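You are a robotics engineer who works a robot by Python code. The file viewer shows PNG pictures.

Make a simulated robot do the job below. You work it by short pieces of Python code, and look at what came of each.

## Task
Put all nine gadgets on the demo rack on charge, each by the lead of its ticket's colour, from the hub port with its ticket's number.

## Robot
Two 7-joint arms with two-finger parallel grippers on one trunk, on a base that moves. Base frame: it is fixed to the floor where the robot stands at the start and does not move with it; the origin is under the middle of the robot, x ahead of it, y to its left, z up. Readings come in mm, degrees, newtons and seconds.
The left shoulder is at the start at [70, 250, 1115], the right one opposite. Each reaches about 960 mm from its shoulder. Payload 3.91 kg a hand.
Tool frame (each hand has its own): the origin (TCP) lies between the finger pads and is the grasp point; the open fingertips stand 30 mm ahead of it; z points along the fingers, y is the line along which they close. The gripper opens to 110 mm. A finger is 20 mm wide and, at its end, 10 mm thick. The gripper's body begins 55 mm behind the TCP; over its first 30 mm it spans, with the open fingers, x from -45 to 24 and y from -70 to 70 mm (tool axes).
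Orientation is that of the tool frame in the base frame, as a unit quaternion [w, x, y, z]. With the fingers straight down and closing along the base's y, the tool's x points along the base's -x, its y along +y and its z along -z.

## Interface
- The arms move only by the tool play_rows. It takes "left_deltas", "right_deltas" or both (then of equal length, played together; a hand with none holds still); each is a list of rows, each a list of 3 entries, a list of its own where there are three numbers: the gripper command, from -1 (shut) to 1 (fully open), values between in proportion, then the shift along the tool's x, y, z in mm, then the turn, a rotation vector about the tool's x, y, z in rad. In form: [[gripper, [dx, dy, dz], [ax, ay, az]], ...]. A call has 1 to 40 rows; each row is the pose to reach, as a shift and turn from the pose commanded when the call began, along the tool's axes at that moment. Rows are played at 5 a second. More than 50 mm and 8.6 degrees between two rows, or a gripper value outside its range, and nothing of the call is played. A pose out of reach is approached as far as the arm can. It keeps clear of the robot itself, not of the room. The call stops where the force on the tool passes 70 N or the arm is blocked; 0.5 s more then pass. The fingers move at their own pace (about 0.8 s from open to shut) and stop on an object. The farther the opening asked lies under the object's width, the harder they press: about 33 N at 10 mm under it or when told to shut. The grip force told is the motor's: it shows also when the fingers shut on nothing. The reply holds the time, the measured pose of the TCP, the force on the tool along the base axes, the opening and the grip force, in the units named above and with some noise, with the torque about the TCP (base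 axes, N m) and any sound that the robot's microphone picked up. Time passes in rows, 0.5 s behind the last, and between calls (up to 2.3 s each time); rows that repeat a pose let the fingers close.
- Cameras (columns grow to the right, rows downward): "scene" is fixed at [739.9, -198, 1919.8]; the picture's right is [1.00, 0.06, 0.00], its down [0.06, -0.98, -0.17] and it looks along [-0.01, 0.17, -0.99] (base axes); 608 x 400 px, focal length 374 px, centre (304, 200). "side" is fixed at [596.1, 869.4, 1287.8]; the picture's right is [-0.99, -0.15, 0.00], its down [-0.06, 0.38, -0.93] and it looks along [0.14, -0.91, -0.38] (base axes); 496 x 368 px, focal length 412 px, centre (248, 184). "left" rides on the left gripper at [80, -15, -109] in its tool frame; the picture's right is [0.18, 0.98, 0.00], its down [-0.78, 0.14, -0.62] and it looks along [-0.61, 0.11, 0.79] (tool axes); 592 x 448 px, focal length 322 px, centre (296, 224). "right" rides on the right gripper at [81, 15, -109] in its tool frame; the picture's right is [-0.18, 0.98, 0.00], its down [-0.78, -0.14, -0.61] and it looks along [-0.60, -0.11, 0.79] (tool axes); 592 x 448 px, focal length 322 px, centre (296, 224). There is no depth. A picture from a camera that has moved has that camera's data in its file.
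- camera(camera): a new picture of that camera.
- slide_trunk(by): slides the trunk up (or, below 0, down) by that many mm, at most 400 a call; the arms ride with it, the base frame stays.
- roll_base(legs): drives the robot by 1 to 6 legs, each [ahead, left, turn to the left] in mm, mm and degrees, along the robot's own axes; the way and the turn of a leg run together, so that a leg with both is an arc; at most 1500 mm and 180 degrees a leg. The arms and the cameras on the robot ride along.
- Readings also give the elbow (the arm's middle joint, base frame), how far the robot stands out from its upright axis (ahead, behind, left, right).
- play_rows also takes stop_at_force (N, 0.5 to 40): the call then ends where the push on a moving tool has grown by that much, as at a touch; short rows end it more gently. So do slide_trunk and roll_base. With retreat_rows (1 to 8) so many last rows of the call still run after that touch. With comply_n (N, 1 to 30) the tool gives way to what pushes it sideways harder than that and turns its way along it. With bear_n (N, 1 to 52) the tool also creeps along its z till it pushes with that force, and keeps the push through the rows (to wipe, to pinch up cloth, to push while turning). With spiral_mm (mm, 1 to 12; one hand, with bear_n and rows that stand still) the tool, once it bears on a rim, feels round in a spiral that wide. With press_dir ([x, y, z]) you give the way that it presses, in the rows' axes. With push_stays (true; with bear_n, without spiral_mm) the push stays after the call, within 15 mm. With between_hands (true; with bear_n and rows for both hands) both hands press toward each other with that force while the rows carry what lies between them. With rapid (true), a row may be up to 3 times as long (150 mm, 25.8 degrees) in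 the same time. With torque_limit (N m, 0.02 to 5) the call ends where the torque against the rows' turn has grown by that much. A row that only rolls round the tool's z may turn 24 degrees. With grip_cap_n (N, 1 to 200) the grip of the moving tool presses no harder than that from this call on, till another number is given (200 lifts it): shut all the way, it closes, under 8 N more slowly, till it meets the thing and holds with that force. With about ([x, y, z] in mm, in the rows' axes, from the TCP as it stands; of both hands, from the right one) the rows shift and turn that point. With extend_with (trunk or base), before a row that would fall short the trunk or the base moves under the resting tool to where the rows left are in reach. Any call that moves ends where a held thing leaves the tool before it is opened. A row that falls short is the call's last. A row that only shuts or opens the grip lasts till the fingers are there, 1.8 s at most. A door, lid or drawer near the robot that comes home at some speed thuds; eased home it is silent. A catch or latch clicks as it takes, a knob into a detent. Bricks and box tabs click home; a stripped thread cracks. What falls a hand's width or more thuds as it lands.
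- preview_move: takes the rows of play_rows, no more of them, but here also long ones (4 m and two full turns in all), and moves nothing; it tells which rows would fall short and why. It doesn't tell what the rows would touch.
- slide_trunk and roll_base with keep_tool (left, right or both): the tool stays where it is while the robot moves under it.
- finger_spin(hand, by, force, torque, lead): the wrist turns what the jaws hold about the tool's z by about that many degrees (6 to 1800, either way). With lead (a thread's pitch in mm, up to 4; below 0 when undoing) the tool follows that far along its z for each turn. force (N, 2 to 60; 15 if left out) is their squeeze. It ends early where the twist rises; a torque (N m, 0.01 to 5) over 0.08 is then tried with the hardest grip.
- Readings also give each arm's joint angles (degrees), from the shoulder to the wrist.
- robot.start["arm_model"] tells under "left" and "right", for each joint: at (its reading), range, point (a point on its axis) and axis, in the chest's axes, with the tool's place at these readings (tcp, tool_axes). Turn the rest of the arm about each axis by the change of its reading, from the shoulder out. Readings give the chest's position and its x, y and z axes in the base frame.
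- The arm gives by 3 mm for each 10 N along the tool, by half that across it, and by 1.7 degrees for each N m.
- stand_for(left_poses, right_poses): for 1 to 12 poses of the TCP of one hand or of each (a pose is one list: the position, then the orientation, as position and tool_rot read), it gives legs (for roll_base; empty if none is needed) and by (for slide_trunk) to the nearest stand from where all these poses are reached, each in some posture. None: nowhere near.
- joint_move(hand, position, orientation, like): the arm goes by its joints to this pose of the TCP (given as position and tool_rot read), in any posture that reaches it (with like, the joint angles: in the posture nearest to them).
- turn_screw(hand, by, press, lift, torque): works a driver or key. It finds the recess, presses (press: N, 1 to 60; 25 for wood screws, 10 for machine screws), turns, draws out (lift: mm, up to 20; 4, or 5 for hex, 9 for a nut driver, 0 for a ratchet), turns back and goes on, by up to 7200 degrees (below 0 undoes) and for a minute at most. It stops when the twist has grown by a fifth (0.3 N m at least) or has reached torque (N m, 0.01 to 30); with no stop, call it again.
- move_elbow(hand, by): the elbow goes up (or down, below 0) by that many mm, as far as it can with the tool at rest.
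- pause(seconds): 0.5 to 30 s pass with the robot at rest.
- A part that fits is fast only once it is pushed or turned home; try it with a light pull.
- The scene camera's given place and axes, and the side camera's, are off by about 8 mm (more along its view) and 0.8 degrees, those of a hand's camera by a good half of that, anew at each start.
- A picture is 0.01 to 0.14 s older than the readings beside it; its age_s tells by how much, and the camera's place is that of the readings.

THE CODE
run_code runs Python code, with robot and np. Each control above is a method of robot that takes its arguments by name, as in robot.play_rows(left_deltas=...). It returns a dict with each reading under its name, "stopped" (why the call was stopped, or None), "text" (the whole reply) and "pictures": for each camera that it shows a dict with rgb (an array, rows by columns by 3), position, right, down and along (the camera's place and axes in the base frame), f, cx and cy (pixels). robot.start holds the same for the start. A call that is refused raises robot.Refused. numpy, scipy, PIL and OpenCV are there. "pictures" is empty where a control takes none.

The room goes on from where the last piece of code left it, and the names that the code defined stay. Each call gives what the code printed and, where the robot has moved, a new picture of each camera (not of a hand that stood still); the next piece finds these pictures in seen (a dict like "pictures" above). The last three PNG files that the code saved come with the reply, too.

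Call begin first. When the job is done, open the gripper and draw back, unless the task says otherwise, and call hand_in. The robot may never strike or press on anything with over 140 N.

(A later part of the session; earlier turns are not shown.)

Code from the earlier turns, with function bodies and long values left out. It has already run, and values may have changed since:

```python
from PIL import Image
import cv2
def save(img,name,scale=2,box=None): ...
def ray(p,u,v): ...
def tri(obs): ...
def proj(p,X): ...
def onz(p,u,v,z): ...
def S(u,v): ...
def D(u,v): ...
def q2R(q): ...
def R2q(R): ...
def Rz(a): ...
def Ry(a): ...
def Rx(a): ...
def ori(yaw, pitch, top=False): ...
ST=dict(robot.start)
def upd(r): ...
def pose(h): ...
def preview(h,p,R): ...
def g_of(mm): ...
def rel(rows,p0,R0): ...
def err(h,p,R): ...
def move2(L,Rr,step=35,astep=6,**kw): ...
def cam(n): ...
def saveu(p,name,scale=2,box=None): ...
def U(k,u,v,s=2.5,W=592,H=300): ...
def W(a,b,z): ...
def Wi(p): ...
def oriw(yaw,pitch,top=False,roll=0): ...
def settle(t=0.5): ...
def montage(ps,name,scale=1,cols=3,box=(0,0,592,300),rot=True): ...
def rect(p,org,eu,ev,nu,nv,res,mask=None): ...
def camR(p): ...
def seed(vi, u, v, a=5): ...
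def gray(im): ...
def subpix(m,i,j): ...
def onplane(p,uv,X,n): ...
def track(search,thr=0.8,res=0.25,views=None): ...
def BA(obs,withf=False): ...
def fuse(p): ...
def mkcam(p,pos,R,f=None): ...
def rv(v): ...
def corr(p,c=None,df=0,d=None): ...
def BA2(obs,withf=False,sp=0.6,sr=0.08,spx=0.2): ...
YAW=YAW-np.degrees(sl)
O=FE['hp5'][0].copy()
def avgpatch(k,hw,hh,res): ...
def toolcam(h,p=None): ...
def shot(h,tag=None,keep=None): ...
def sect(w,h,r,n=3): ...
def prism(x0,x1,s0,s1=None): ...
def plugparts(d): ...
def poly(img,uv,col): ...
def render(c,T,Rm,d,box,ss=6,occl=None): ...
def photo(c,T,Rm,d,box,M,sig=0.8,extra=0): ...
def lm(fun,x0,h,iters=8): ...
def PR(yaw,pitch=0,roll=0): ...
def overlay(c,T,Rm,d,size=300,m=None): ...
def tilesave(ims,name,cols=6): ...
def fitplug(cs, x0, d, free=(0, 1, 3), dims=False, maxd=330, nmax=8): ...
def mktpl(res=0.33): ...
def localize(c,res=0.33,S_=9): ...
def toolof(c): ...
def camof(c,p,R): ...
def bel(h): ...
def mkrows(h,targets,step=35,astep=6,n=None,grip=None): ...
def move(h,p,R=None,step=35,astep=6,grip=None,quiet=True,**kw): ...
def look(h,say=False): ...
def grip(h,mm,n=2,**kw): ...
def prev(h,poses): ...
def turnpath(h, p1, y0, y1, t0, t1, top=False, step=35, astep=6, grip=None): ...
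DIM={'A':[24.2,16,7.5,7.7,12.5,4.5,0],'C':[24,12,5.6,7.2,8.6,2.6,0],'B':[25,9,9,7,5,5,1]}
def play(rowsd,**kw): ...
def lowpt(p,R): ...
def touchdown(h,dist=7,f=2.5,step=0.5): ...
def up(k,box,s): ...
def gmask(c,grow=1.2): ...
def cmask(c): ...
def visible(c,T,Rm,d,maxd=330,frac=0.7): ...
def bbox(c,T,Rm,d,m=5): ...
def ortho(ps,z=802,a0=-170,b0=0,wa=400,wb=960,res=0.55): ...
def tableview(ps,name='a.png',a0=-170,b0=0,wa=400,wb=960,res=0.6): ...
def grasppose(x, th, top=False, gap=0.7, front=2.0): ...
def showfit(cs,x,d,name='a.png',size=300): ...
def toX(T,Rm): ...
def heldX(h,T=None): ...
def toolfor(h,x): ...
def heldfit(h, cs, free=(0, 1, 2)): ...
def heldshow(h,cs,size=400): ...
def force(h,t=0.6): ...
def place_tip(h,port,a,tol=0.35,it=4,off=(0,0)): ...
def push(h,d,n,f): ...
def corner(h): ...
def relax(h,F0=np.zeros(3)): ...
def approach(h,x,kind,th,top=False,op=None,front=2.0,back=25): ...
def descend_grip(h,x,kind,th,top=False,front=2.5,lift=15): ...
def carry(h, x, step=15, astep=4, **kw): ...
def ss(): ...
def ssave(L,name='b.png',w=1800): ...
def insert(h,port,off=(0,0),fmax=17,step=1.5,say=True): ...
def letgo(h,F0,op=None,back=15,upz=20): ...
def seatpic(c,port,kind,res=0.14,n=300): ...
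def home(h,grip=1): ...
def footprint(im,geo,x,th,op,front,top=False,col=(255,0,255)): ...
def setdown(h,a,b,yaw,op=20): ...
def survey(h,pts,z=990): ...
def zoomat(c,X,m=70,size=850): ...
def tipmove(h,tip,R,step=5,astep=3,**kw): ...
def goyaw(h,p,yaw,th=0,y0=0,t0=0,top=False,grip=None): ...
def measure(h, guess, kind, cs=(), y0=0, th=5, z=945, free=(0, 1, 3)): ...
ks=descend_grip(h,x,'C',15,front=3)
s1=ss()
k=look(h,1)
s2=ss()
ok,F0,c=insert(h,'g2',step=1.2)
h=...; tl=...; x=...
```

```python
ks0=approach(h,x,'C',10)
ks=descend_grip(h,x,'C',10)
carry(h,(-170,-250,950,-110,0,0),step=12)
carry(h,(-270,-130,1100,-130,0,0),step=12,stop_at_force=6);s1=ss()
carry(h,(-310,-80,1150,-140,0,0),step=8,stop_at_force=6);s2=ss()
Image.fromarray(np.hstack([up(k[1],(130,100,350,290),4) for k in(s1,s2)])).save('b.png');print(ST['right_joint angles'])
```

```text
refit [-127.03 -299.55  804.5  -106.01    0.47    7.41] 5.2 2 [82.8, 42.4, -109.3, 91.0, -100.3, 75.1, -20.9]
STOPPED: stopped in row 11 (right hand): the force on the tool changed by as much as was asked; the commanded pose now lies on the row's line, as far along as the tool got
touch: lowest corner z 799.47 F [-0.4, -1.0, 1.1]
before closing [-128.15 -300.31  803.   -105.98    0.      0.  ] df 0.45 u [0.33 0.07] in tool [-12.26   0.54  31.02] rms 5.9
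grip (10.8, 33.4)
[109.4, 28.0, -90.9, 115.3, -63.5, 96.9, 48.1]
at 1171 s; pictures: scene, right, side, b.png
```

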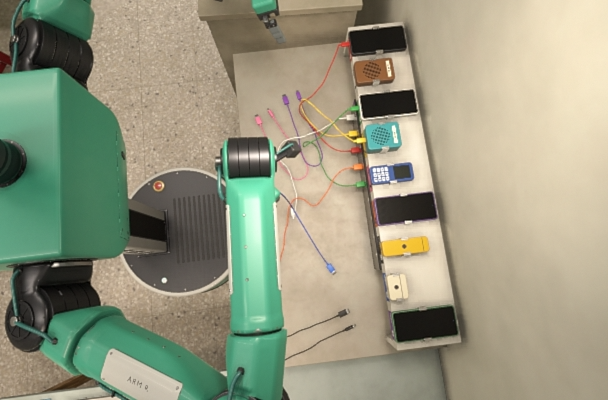

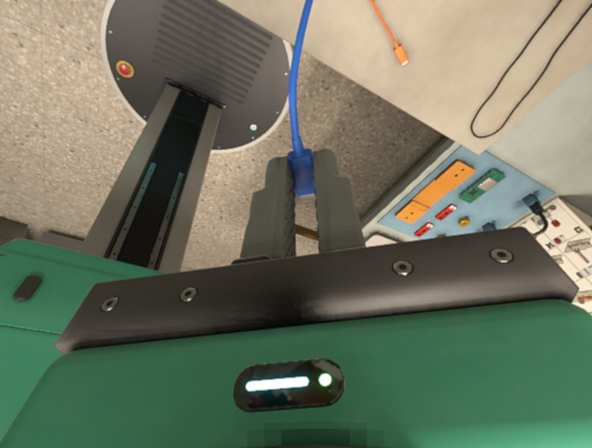

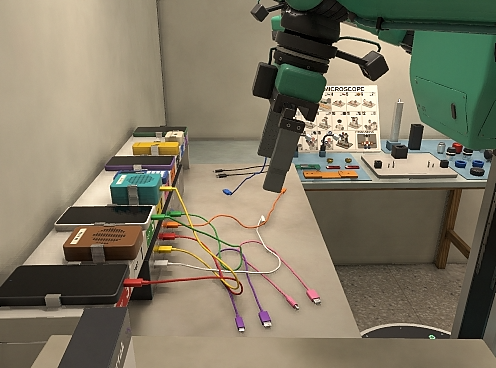

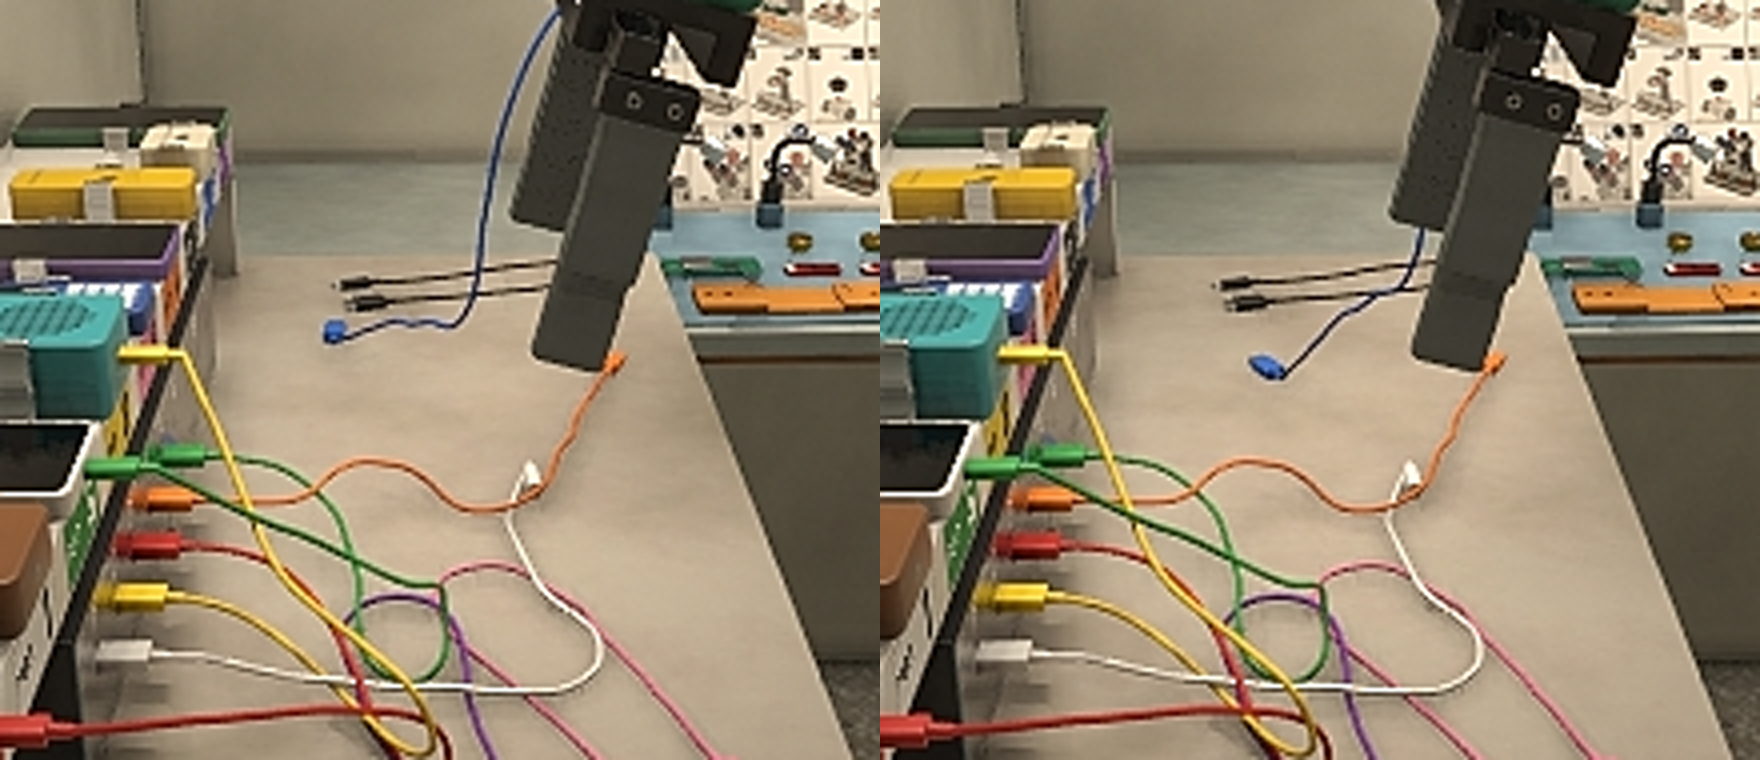

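```python
carry(h,(-240,-90,1010,-115,0,0),step=12)
carry(h,(-235,-180,900,-110,0,0),step=12)
carry(h,(-235,-260,840,-108,0,0),step=10)
kk=setdown(h,-235,-270,-108)
goyaw(h,W(-190,-200,990),0,0,-108,10,grip=1);c0=look(h)
cs=[c0]+survey(h,[(-290,-200),(-200,-60)])
tableview(cs,'a.png',-185,-170,370,620,0.55)
```

```text
STOPPED: stopped in row 11 (right hand): the force on the tool changed by as much as was asked; the commanded pose now lies on the row's line, as far along as the tool got
touch: lowest corner z 798.57 F [-0.7, 0.5, 0.8]
picture: b = 140 - 0.55*col, a = 0 - 0.55*row
at 1201 s; pictures: scene, right, side, a.png
```

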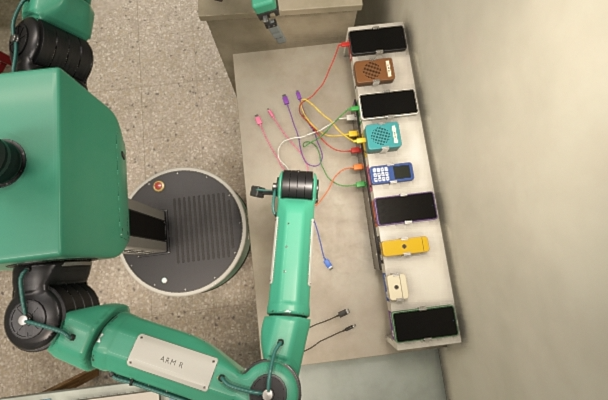

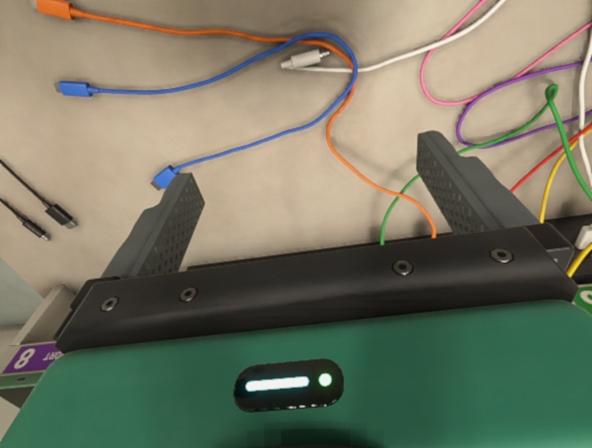

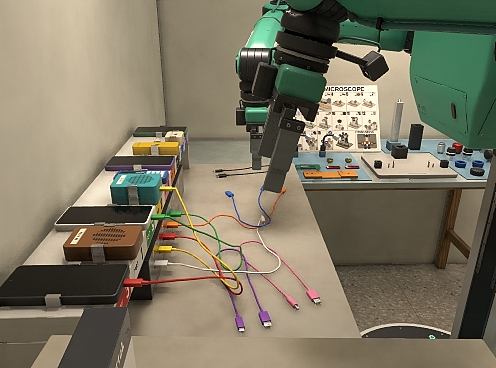

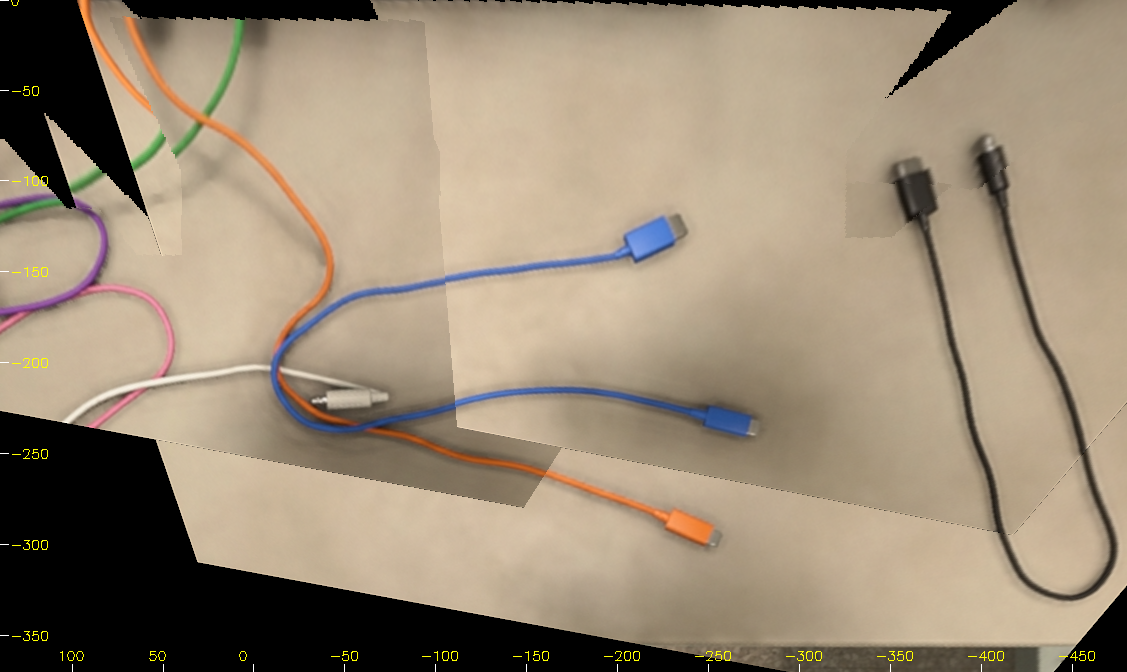

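```python
x,tl=measure(h,(-127,-229,804,-66,0,0),'A')
ks0=approach(h,x,'A',30)
ks=descend_grip(h,x,'A',30,front=3)
carry(h,(-110,-150,890,-30,0,0),step=12,astep=5)
carry(h,(-65,-52,875,0,0,0),step=10)
carry(h,(-35,-52,851,0,0,0),step=10);k=look(h,1)
tilesave(tl+heldshow(h,ks+[k],300),'a.png')
```

```text
plug [-128.1  -226.89  804.    -64.69    0.      0.  ] rms 4.8 2
refit [-126.4  -229.79  801.09  -64.53    2.15    2.44] 6.0 2 [87.5, 28.0, -120.8, 98.8, -117.6, 82.5, -35.0]
STOPPED: stopped in row 11 (right hand): the force on the tool changed by as much as was asked; the commanded pose now lies on the row's line, as far along as the tool got
touch: lowest corner z 799.83 F [-0.8, -0.2, 2.3]
before closing [-128.21 -227.86  804.    -64.82    0.      0.  ] df 0.84 u [0.4  0.16] in tool [-9.98  0.2  37.14] rms 6.8
grip (15.0, 33.1)
look right n 7 0.027214617850745526 innov [ 0.45 -1.19  0.74] [0.24 0.01 0.12] K 0.99
at 1226 s; pictures: scene, right, side, a.png
```

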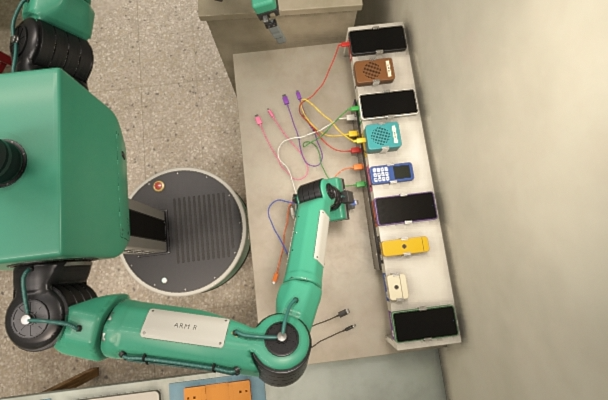

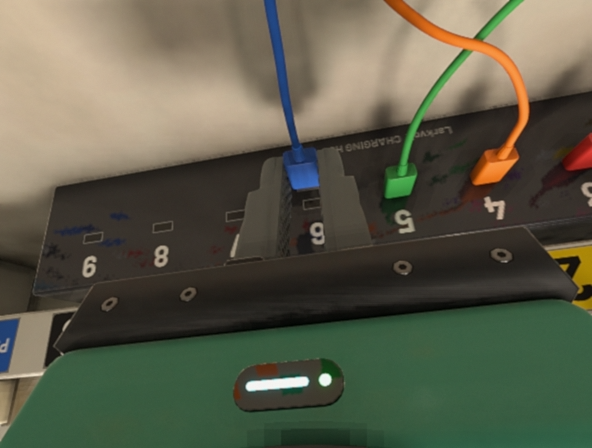

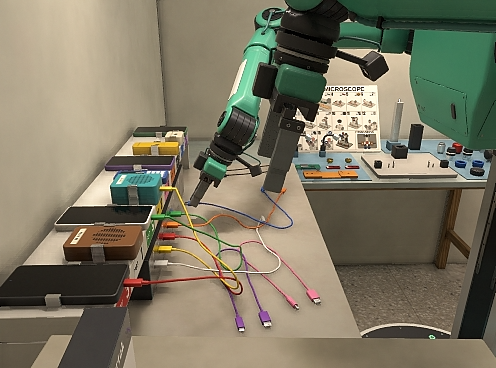

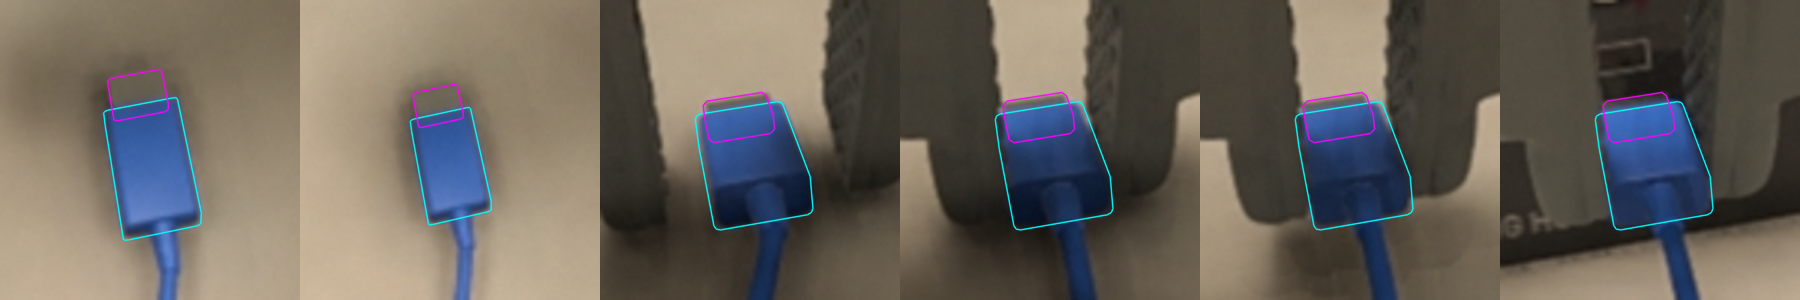

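```python
ok,F0,c=insert(h,'hp6')
tl=heldshow(h,[c],300)
if ok:
    k5,k6=letgo(h,F0);move(h,W(-75,-52,965),oriw(0,0),grip=1);k9=look(h);tl.append(seatpic(k9,'hp6','A'))
    move(h,W(-150,-330,1000),oriw(0,0))
    x,t2=measure(h,(-95,-360,804,13,0,0),'A');tl+=t2
    kb=look(h);geo=(-100,-385,70,90,0.15);Image.fromarray(ortho([kb],804.5,*geo)).save('a.png')
tilesave(tl,'b.png')
```

```text
at [-11.94   0.26   0.08  -0.36  -0.19  -0.31] n 8
SOUND heard snap
a -11.3 (-0.7 0.1) F 0 -0 -0 n8 | a -9.8 (-0.5 0.1) F 0 0 -0 n8 | a -8.7 (0.2 -0.0) F -0 -1 0 n8 | a -7.9 (0.1 -0.0) F -1 -0 -0 n8 | a -7.0 (-0.1 0.0) F -5 -0 1 n8 | a -6.2 (-0.2 0.1) F -6 -1 -1 n8 | a -6.1 (-0.2 0.1) F -7 -1 1 n8 | a -4.8 (0.0 0.1) F -10 -1 1 n8 | a -4.1 (0.2 0.1) F -12 -2 1 n8 | a -3.6 (0.2 0.1) F -14 -3 2 n8 | a -0.4 (0.1 -0.0) F -9 -3 -1 n8 snap | a 0.2 (0.1 -0.0) F -10 -1 2 n8 | a 0.3 (0.1 -0.0) F -13 -1 1 n8 | a 0.4 (0.1 -0.0) F -17 -3 2 n8 | a 0.4 (0.1 -0.0) F -22 -3 2 n8
IN snap True corner -2.9
relaxed [-5.47  0.67 -0.2 ] [  0.47 -51.94 849.47  -0.3   -0.17  -0.32]
plug [ -97.48 -358.76  804.     16.71    0.      0.  ] rms 3.8 2
at 1277 s; pictures: scene, right, side, a.png, b.png
```

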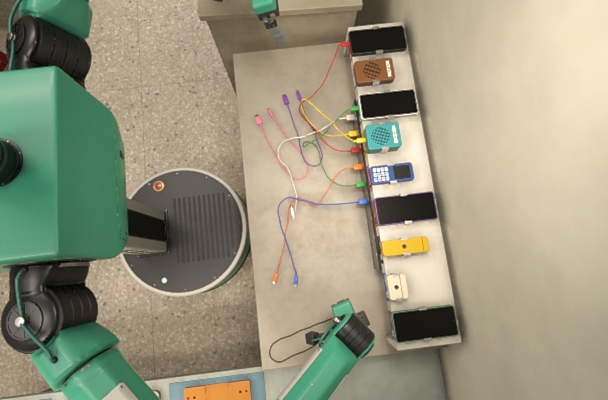

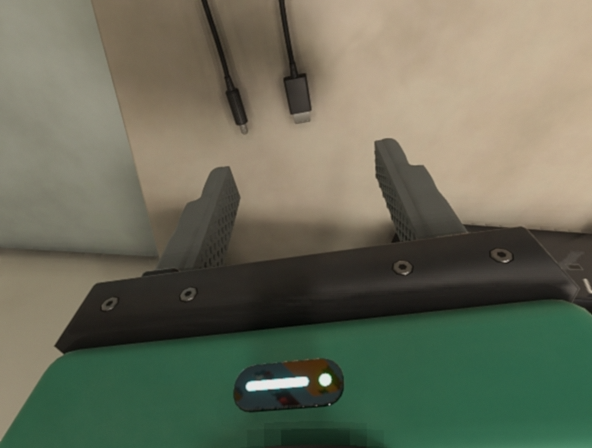

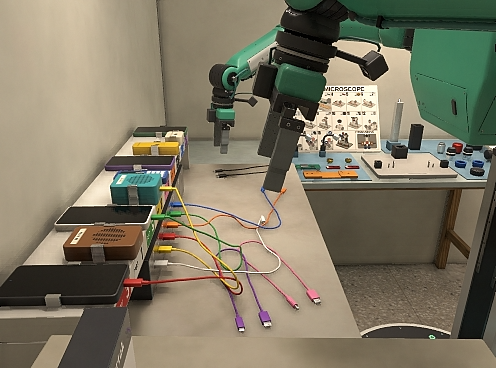

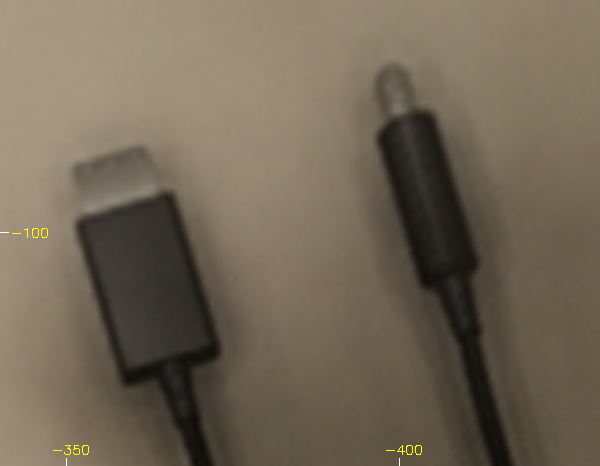

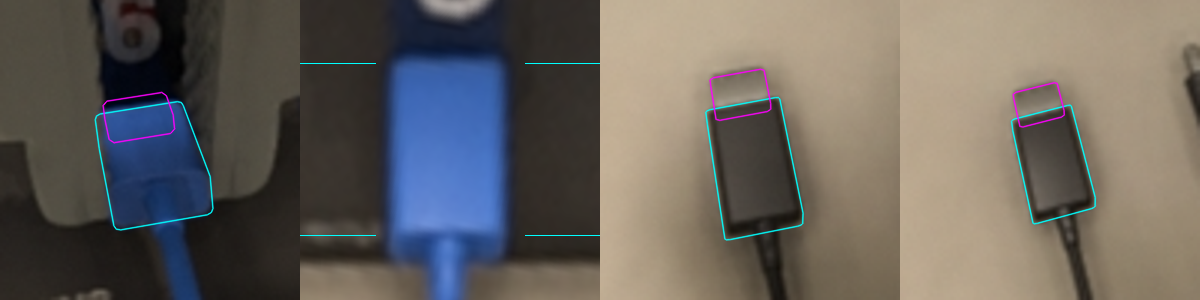

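```python
DIM['B']=[24,9,9,8,5.5,5.5,1]
ks0=approach(h,x,'A',30)
ks=descend_grip(h,x,'A',30,front=3)
carry(h,(-90,-300,875,15,0,0),step=12,astep=5)
carry(h,(-65,-208,870,0,0,0),step=10)
carry(h,(-35,-208,851,0,0,0),step=10);k=look(h,1)
tilesave(heldshow(h,ks+[k],300),'a.png')
```

```text
refit [ -98.71 -359.15  805.18   16.26   -0.96   -1.27] 4.2 2 [83.9, 63.4, -117.9, 102.7, -125.7, 33.4, -136.1]
STOPPED: stopped in row 12 (right hand): the force on the tool changed by as much as was asked; the commanded pose now lies on the row's line, as far along as the tool got
touch: lowest corner z 799.78 F [-1.5, -0.6, 0.5]
before closing [ -98.19 -359.47  804.     16.75    0.      0.  ] df -0.88 u [-0.42 -0.17] in tool [-8.43 -0.29 36.71] rms 4.2
grip (14.7, 33.3)
look right n 5 0.028832632609066877 innov [ 0.77  0.18 -0.16] [-0.06  0.09 -0.06] K 0.98
at 1299 s; pictures: scene, right, side, a.png
```

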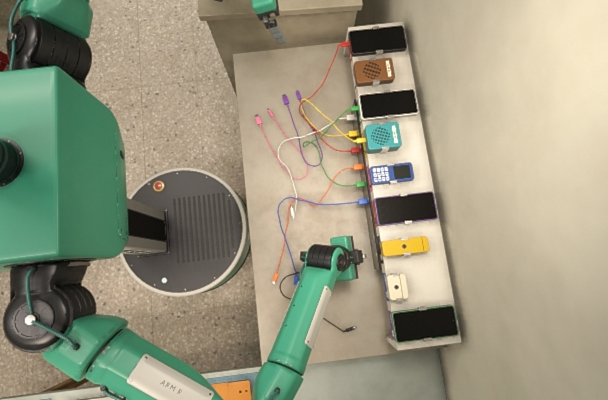

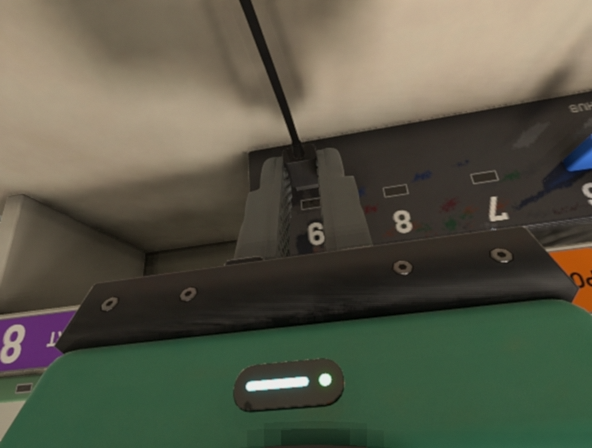

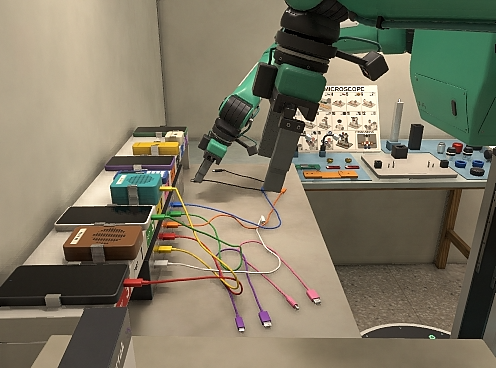

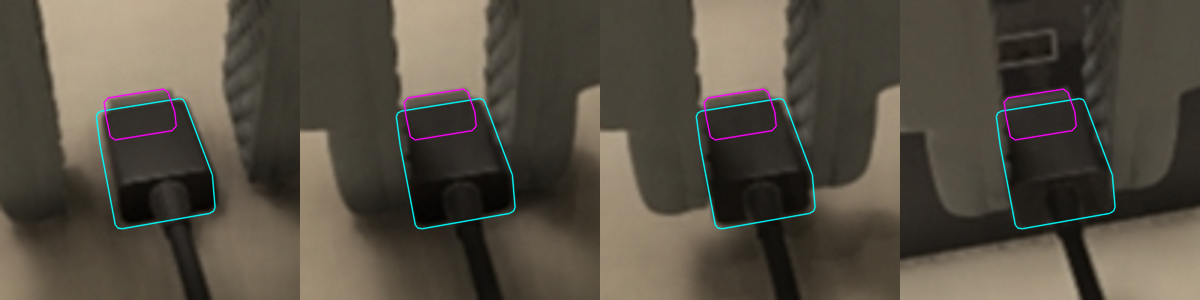

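```python
ok,F0,c=insert(h,'hp9')
tl=heldshow(h,[c],300)
if ok:
    k5,k6=letgo(h,F0);move(h,W(-75,-208,965),oriw(0,0),grip=1);k9=look(h);tl.append(seatpic(k9,'hp9','A'))
    cs=[k9]+survey(h,[(-160,-350),(-290,-300),(-280,-80)]);move(h,W(-230,-300,1100),oriw(0,10));move(h,W(-260,-480,1150),oriw(0,15))
    tableview(cs,'a.png',-185,-170,370,620,0.55)
tilesave(tl,'b.png')
```

```text
at [-11.23   0.    -0.16   0.01  -0.05  -0.06] n 4
SOUND heard snap
a -10.4 (0.5 -0.1) F 1 -0 1 n4 | a -8.8 (0.3 -0.2) F -1 -1 1 n4 | a -8.3 (0.3 -0.2) F -1 -0 0 n4 | a -7.4 (-0.2 -0.1) F -2 0 -1 n4 | a -6.5 (-0.4 -0.1) F -7 -1 -1 n4 | a -5.7 (-0.3 -0.1) F -8 -0 1 n4 | a -4.9 (-0.3 -0.1) F -9 -0 1 n4 | a -4.5 (-0.3 -0.1) F -12 -0 3 n4 | a -1.9 (-0.3 -0.1) F -9 -1 1 n4 | a -0.8 (-0.4 0.0) F -10 -0 -1 n4 snap | a -0.1 (-0.3 -0.1) F -9 -1 0 n4 | a 0.0 (-0.3 -0.1) F -14 -0 3 n4 | a 0.0 (-0.4 -0.1) F -20 -0 1 n4
IN snap True corner -1.8
relaxed [-1.64 -1.23 -2.6 ] [   0.23 -208.48  849.43    0.12   -0.07    0.17]
picture: b = 140 - 0.55*col, a = 0 - 0.55*row
at 1350 s; pictures: scene, right, side, a.png, b.png
```

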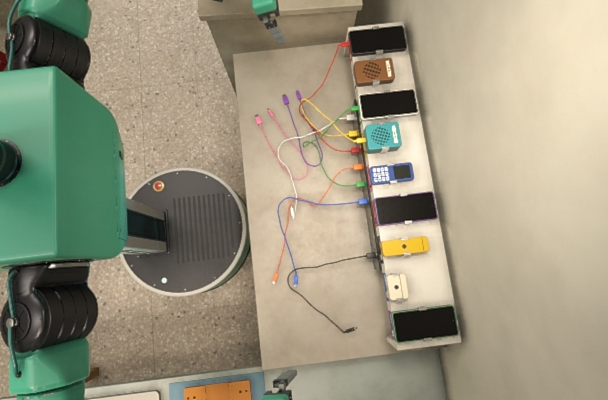

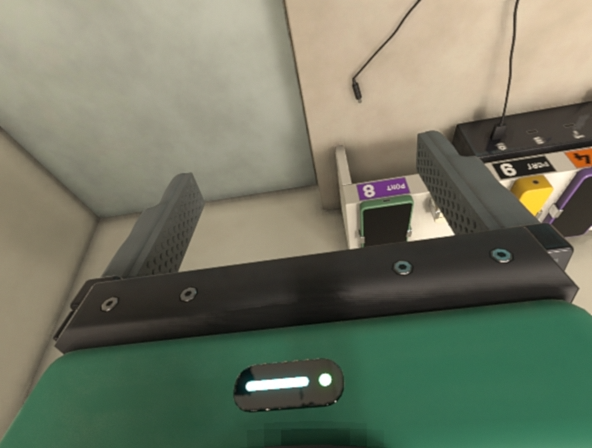

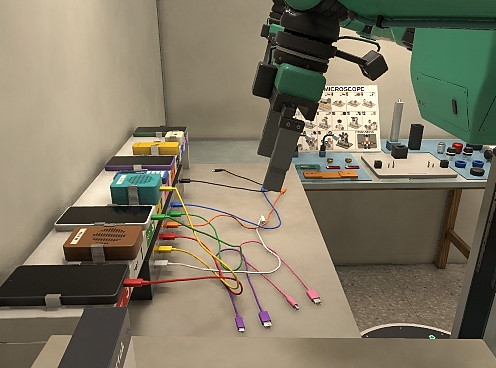

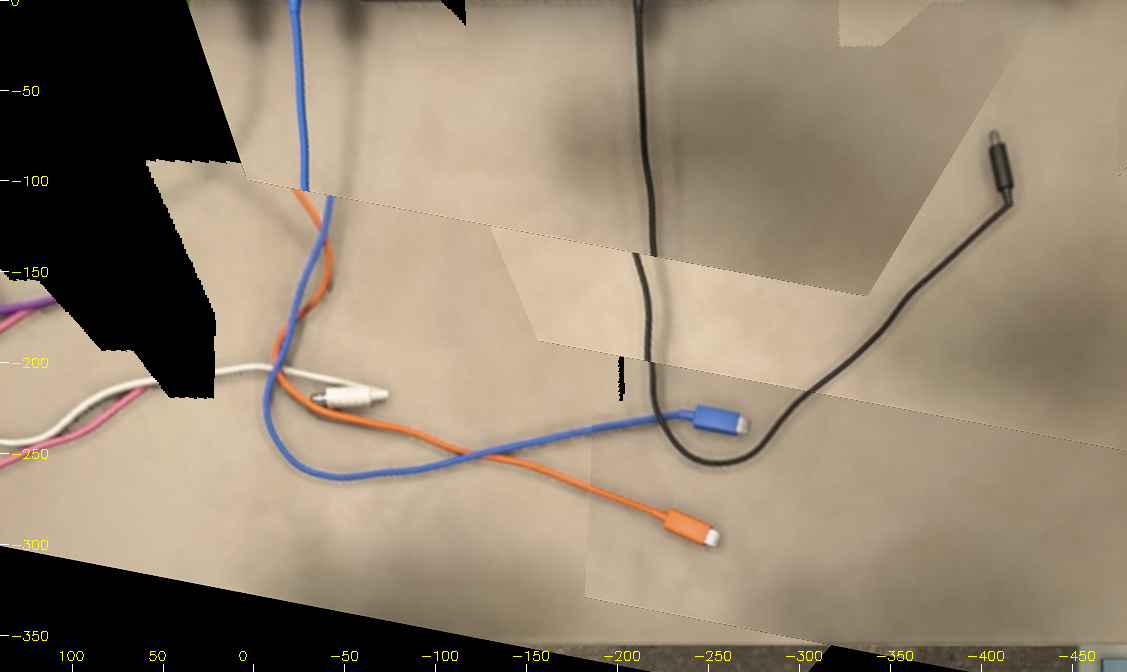

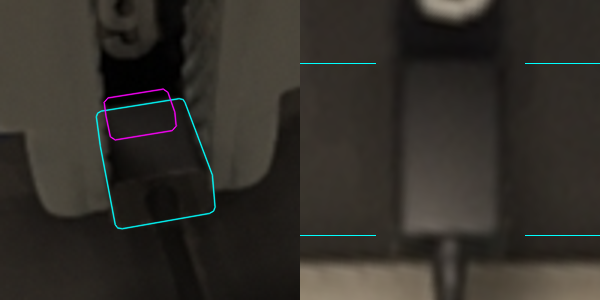

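```python
h='left'
move(h,W(-260,280,1060),oriw(0,0))
x,tl=measure(h,(-295,261,804,108,0,0),'A')
ks0=approach(h,x,'A',30)
ks=descend_grip(h,x,'A',30,front=3)
carry(h,(-300,350,825,100,0,0),step=8,stop_at_force=6)
carry(h,(-300,435,840,95,0,0),step=8,stop_at_force=6);s1=ss()
carry(h,(-290,435,1000,80,0,0),step=10,stop_at_force=6);s2=ss()
carry(h,(-250,420,1160,50,0,0),step=10,stop_at_force=6);s3=ss()
tilesave(tl+heldshow(h,ks,300),'a.png')
Image.fromarray(np.hstack([up(k[1],(150,150,380,360),2.6) for k in(s1,s2,s3)])).save('b.png');print(ST['left_joint angles'])
```

```text
plug [-295.42  259.56  804.    105.99    0.      0.  ] rms 4.2 2
refit [-295.06  258.9   805.33  106.14    1.38   -0.68] 5.2 2 [90.4, 31.1, -127.1, 112.8, -100.2, 85.6, 9.9]
STOPPED: stopped in row 9 (left hand): the force on the tool changed by as much as was asked; the commanded pose now lies on the row's line, as far along as the tool got
touch: lowest corner z 799.91 F [-0.4, -0.7, 1.6]
before closing [-296.17  260.52  804.    106.61    0.      0.  ] df 1.12 u [0.49 0.22] in tool [-10.39   0.3   37.24] rms 5.4
grip (14.9, 33.4)
[124.1, 73.3, -106.6, 132.5, -101.3, 103.7, -76.5]
at 1394 s; pictures: scene, left, side, a.png, b.png
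```

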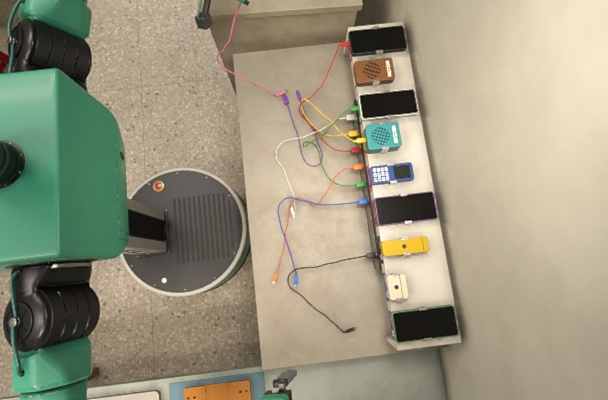

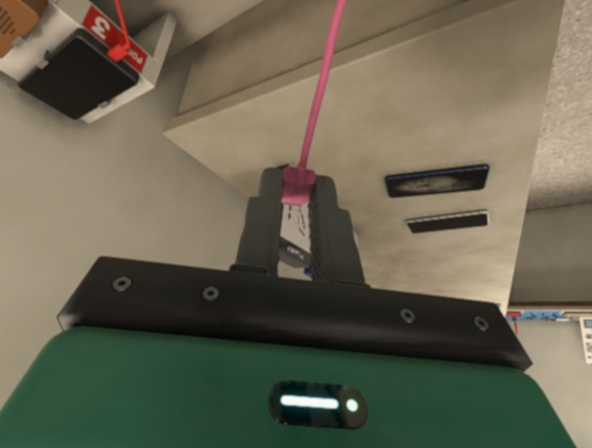

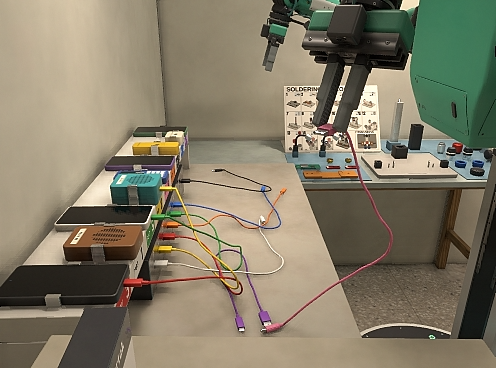

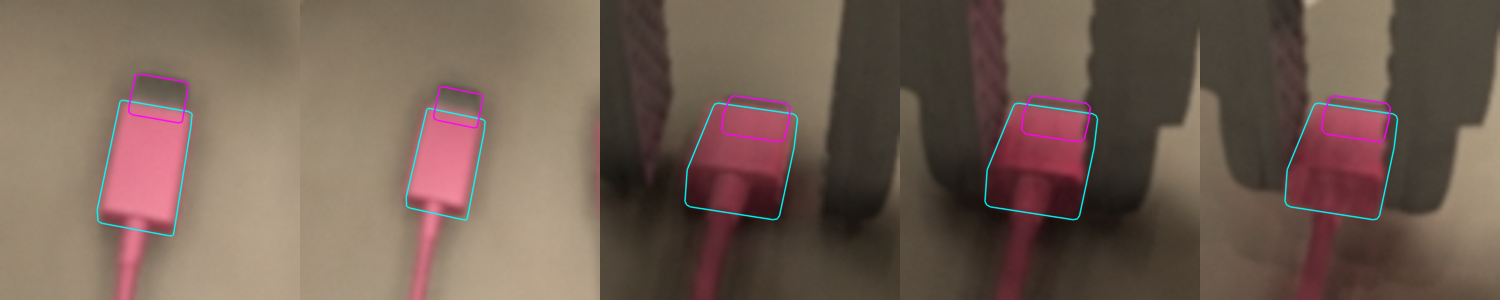

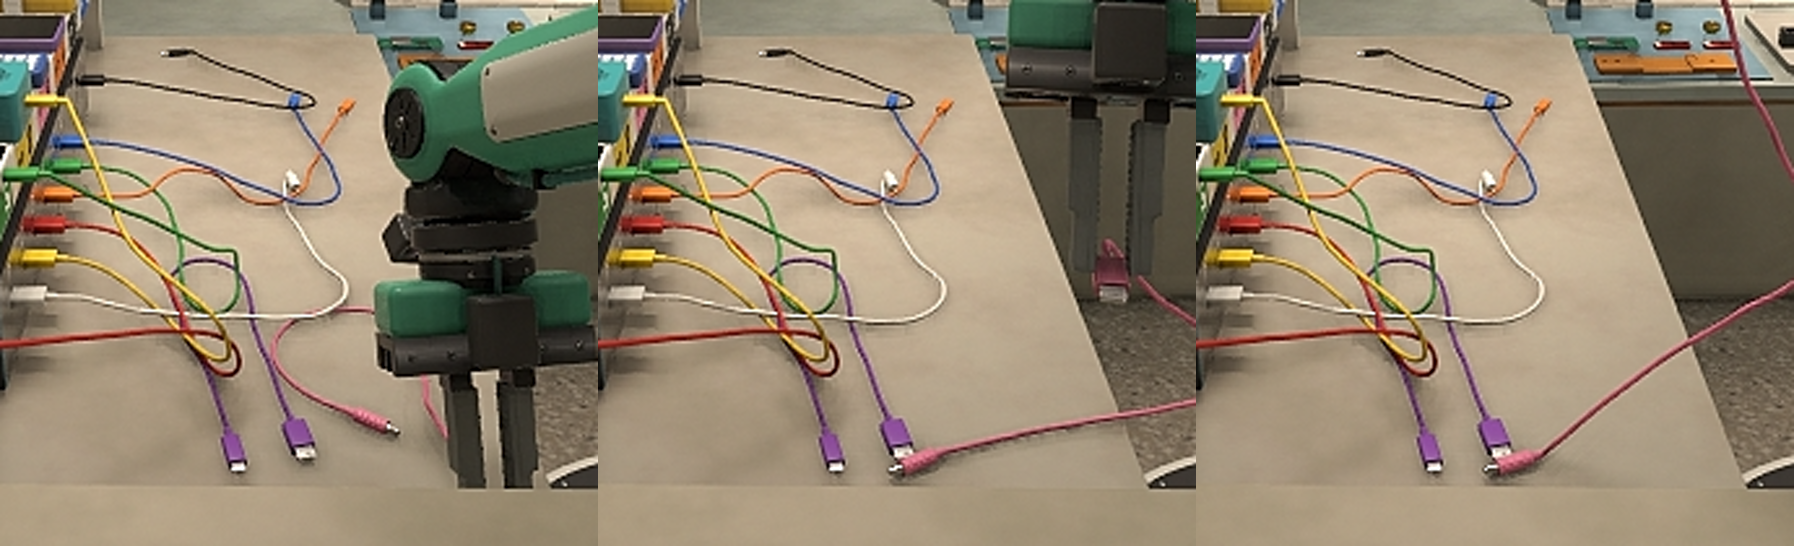

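```python
carry(h,(-220,250,1200,10,5,0),step=12)
carry(h,(-240,0,1180,0,5,0),step=12);s1=ss()
carry(h,(-240,-130,1130,0,0,0),step=10);s2=ss()
carry(h,(-120,-110,980,0,0,0),step=12)
carry(h,(-65,-104,880,0,0,0),step=10)
carry(h,(-35,-104,851,0,0,0),step=10);k=look(h,1)
tilesave(heldshow(h,[ks[2],k],300),'a.png')
Image.fromarray(np.hstack([up(k[1],(150,150,380,360),3) for k in(s1,s2)])).save('b.png')
```

```text
look left n 6 0.03380278059732689 innov [0.45 1.77 3.39] [-0.49 -0.16  0.25] K 1.00
at 1415 s; pictures: scene, left, side, a.png, b.png
```

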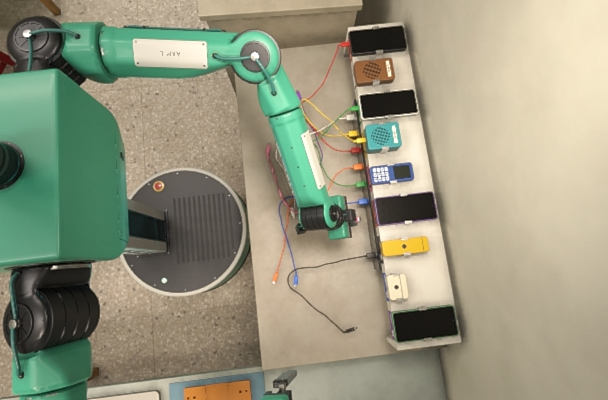

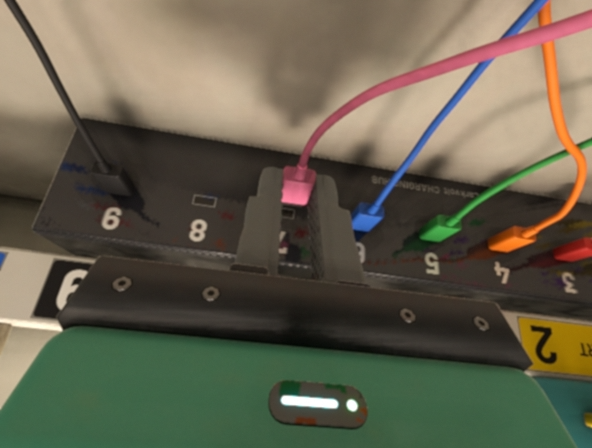

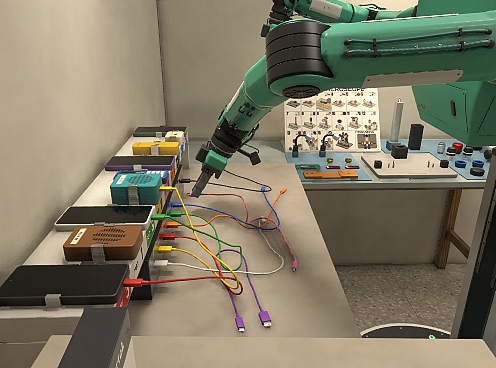

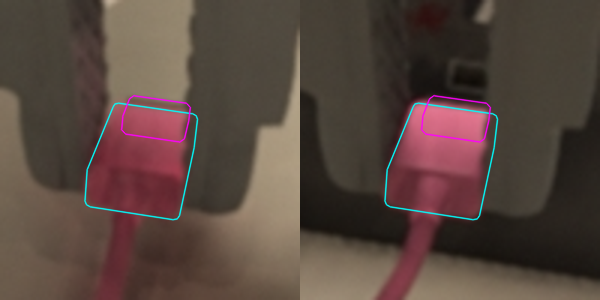

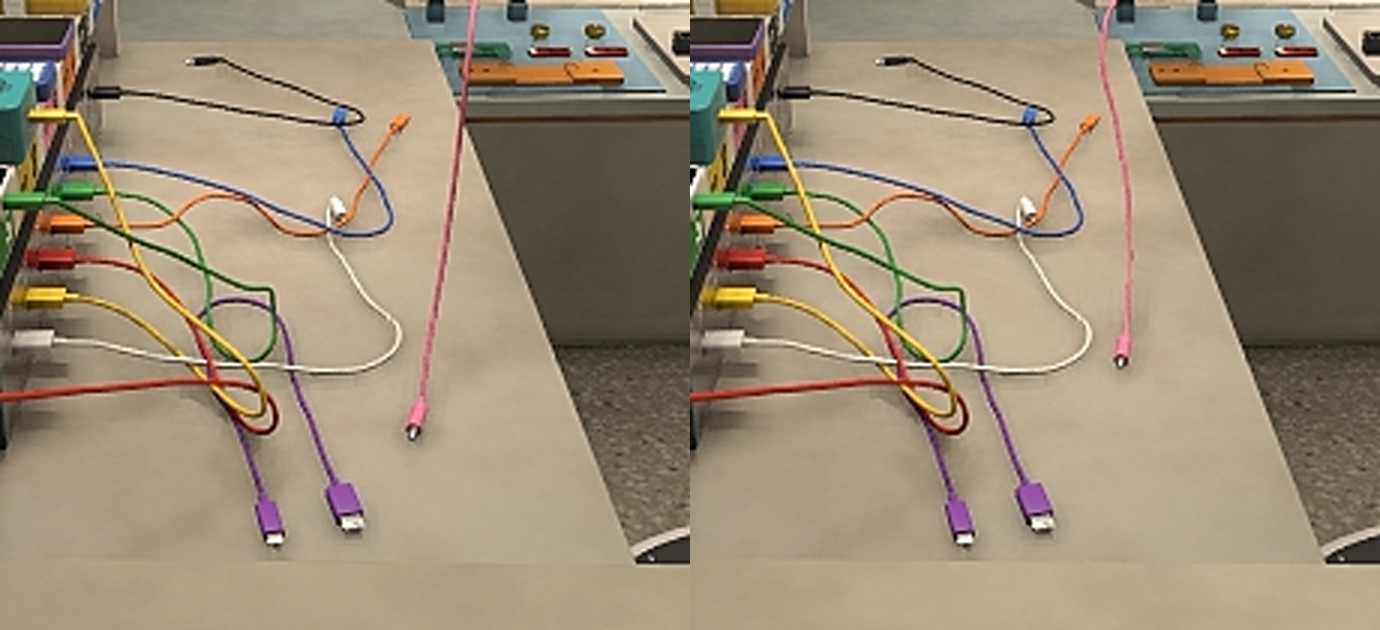

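```python
ok,F0,c=insert(h,'hp7')
tl=heldshow(h,[c],300)
if ok:
    k5,k6=letgo(h,F0);move(h,W(-80,-104,965),oriw(0,0),grip=1);k9=look(h);tl.append(seatpic(k9,'hp7','A'))
    move(h,W(-180,-60,1040),oriw(0,0));move(h,W(-220,280,1040),oriw(0,0))
    x,t2=measure(h,(-202,318,804,102,0,0),'A',z=965);tl+=t2
    tableview([look(h)],'a.png',-185,270,260,300,0.45)
tilesave(tl,'b.png')
```

```text
at [-11.7   -0.06  -0.16  -0.23   0.37  -0.28] n 7
SOUND heard snap
a -10.5 (0.0 -0.4) F -1 -1 -1 n7 | a -9.3 (0.1 -0.6) F 0 1 2 n7 | a -8.1 (0.0 -0.3) F -2 -1 0 n7 | a -6.8 (-0.0 -0.2) F -3 -0 1 n7 | a -6.3 (-0.1 -0.2) F -6 1 0 n7 | a -5.5 (-0.2 -0.2) F -7 1 1 n7 | a -5.2 (-0.2 -0.2) F -7 0 1 n7 | a -4.6 (-0.2 -0.2) F -11 0 1 n7 | a -3.5 (-0.4 -0.2) F -13 1 2 n7 | a -1.6 (-0.4 -0.1) F -10 1 -1 n7 | a -0.4 (-0.4 -0.2) F -10 2 0 n7 snap | a 0.4 (-0.4 -0.2) F -13 2 -1 n7 | a 0.5 (-0.4 -0.2) F -18 2 2 n7
IN snap True corner -3.4
relaxed [-2.84 -1.12  0.  ] [   0.37 -104.44  849.38   -0.34   -0.02   -0.31]
plug [-202.99  317.79  804.    102.25    0.      0.  ] rms 4.0 2
picture: b = 420 - 0.45*col, a = -55 - 0.45*row
at 1464 s; pictures: scene, left, side, a.png, b.png
```

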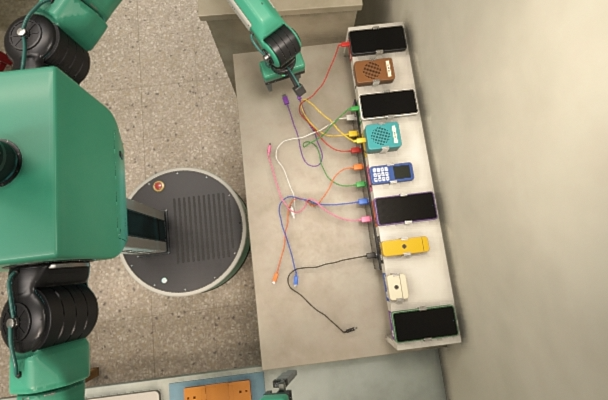

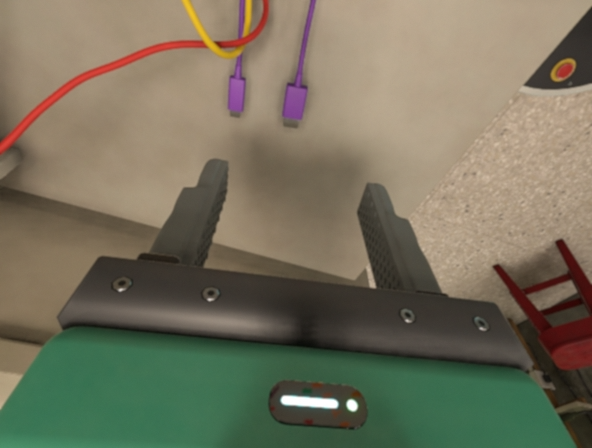

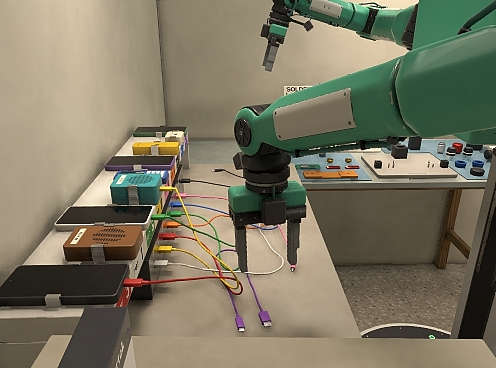

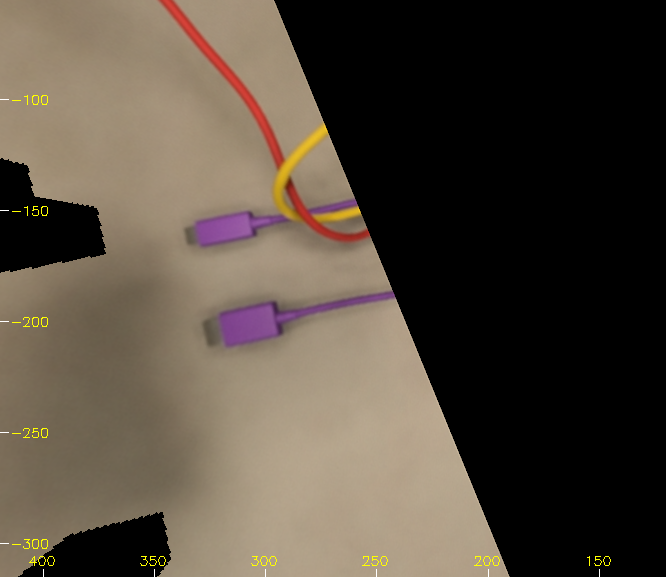

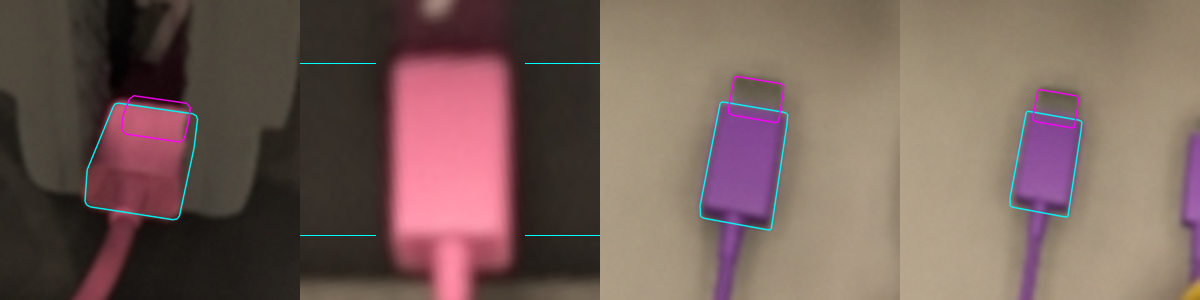

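```python
ca=look(h);p,R=bel(h);move(h,W(-260,300,960));cb=look(h)
def cablepts(c,hue,tol=8,smin=110):
    hsv=cv2.cvtColor(c['rgb'].astype(np.uint8),cv2.COLOR_RGB2HSV).astype(int);dh=np.abs((hsv[...,0]-hue+90)%180-90)
    return ((dh<tol)&(hsv[...,1]>smin)&(cmask(c)>0)).astype(np.uint8)
move(h,W(-250,270,990),oriw(40,25));cc=look(h);move(h,W(-270,230,990),oriw(10,30));cd=look(h)
aa,bb,zz=np.meshgrid(np.arange(-200,-90,2.),np.arange(100,330,2.),np.arange(800,920,2.),indexing='ij');G=np.stack([aa,bb,zz],-1).reshape(-1,3);GW=O+G@Rz(YAW).T
for nm,hue in(('red',0),('yellow',23),('green',62)):
    votes=np.zeros(len(G));bad=np.zeros(len(G))
    for c in(ca,cb,cc,cd):
        uv=np.floor(proj(c,GW)).astype(int);ins=(uv[:,0]>=0)&(uv[:,0]<592)&(uv[:,1]>=0)&(uv[:,1]<448);u=np.clip(uv[:,0],0,591);v=np.clip(uv[:,1],0,447)
        ins&=cmask(c)[v,u]>0;m=cablepts(c,hue,7,140)[v,u]>0;votes+=ins&m;bad+=ins&~m
    Q=G[(votes>=2)&(bad==0)]
    print(nm,[tuple(np.round(Q[np.abs(Q[:,1]-b)<6][np.argmax(Q[np.abs(Q[:,1]-b)<6][:,2])]).astype(int).tolist()) for b in range(110,330,20) if (np.abs(Q[:,1]-b)<6).any()])
saveu(cd,'a.png',2,(0,0,592,280))
```

```text
red [(-108, 134, 858), (-116, 152, 846), (-126, 168, 842), (-134, 188, 832), (-144, 212, 822), (-166, 232, 826), (-162, 254, 820), (-134, 274, 874), (-102, 294, 886)]
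yellow [(-188, 172, 918), (-128, 194, 828), (-144, 210, 912), (-146, 226, 906), (-144, 246, 894), (-156, 266, 884)]
green []
at 1471 s; pictures: scene, left, side, a.png
```

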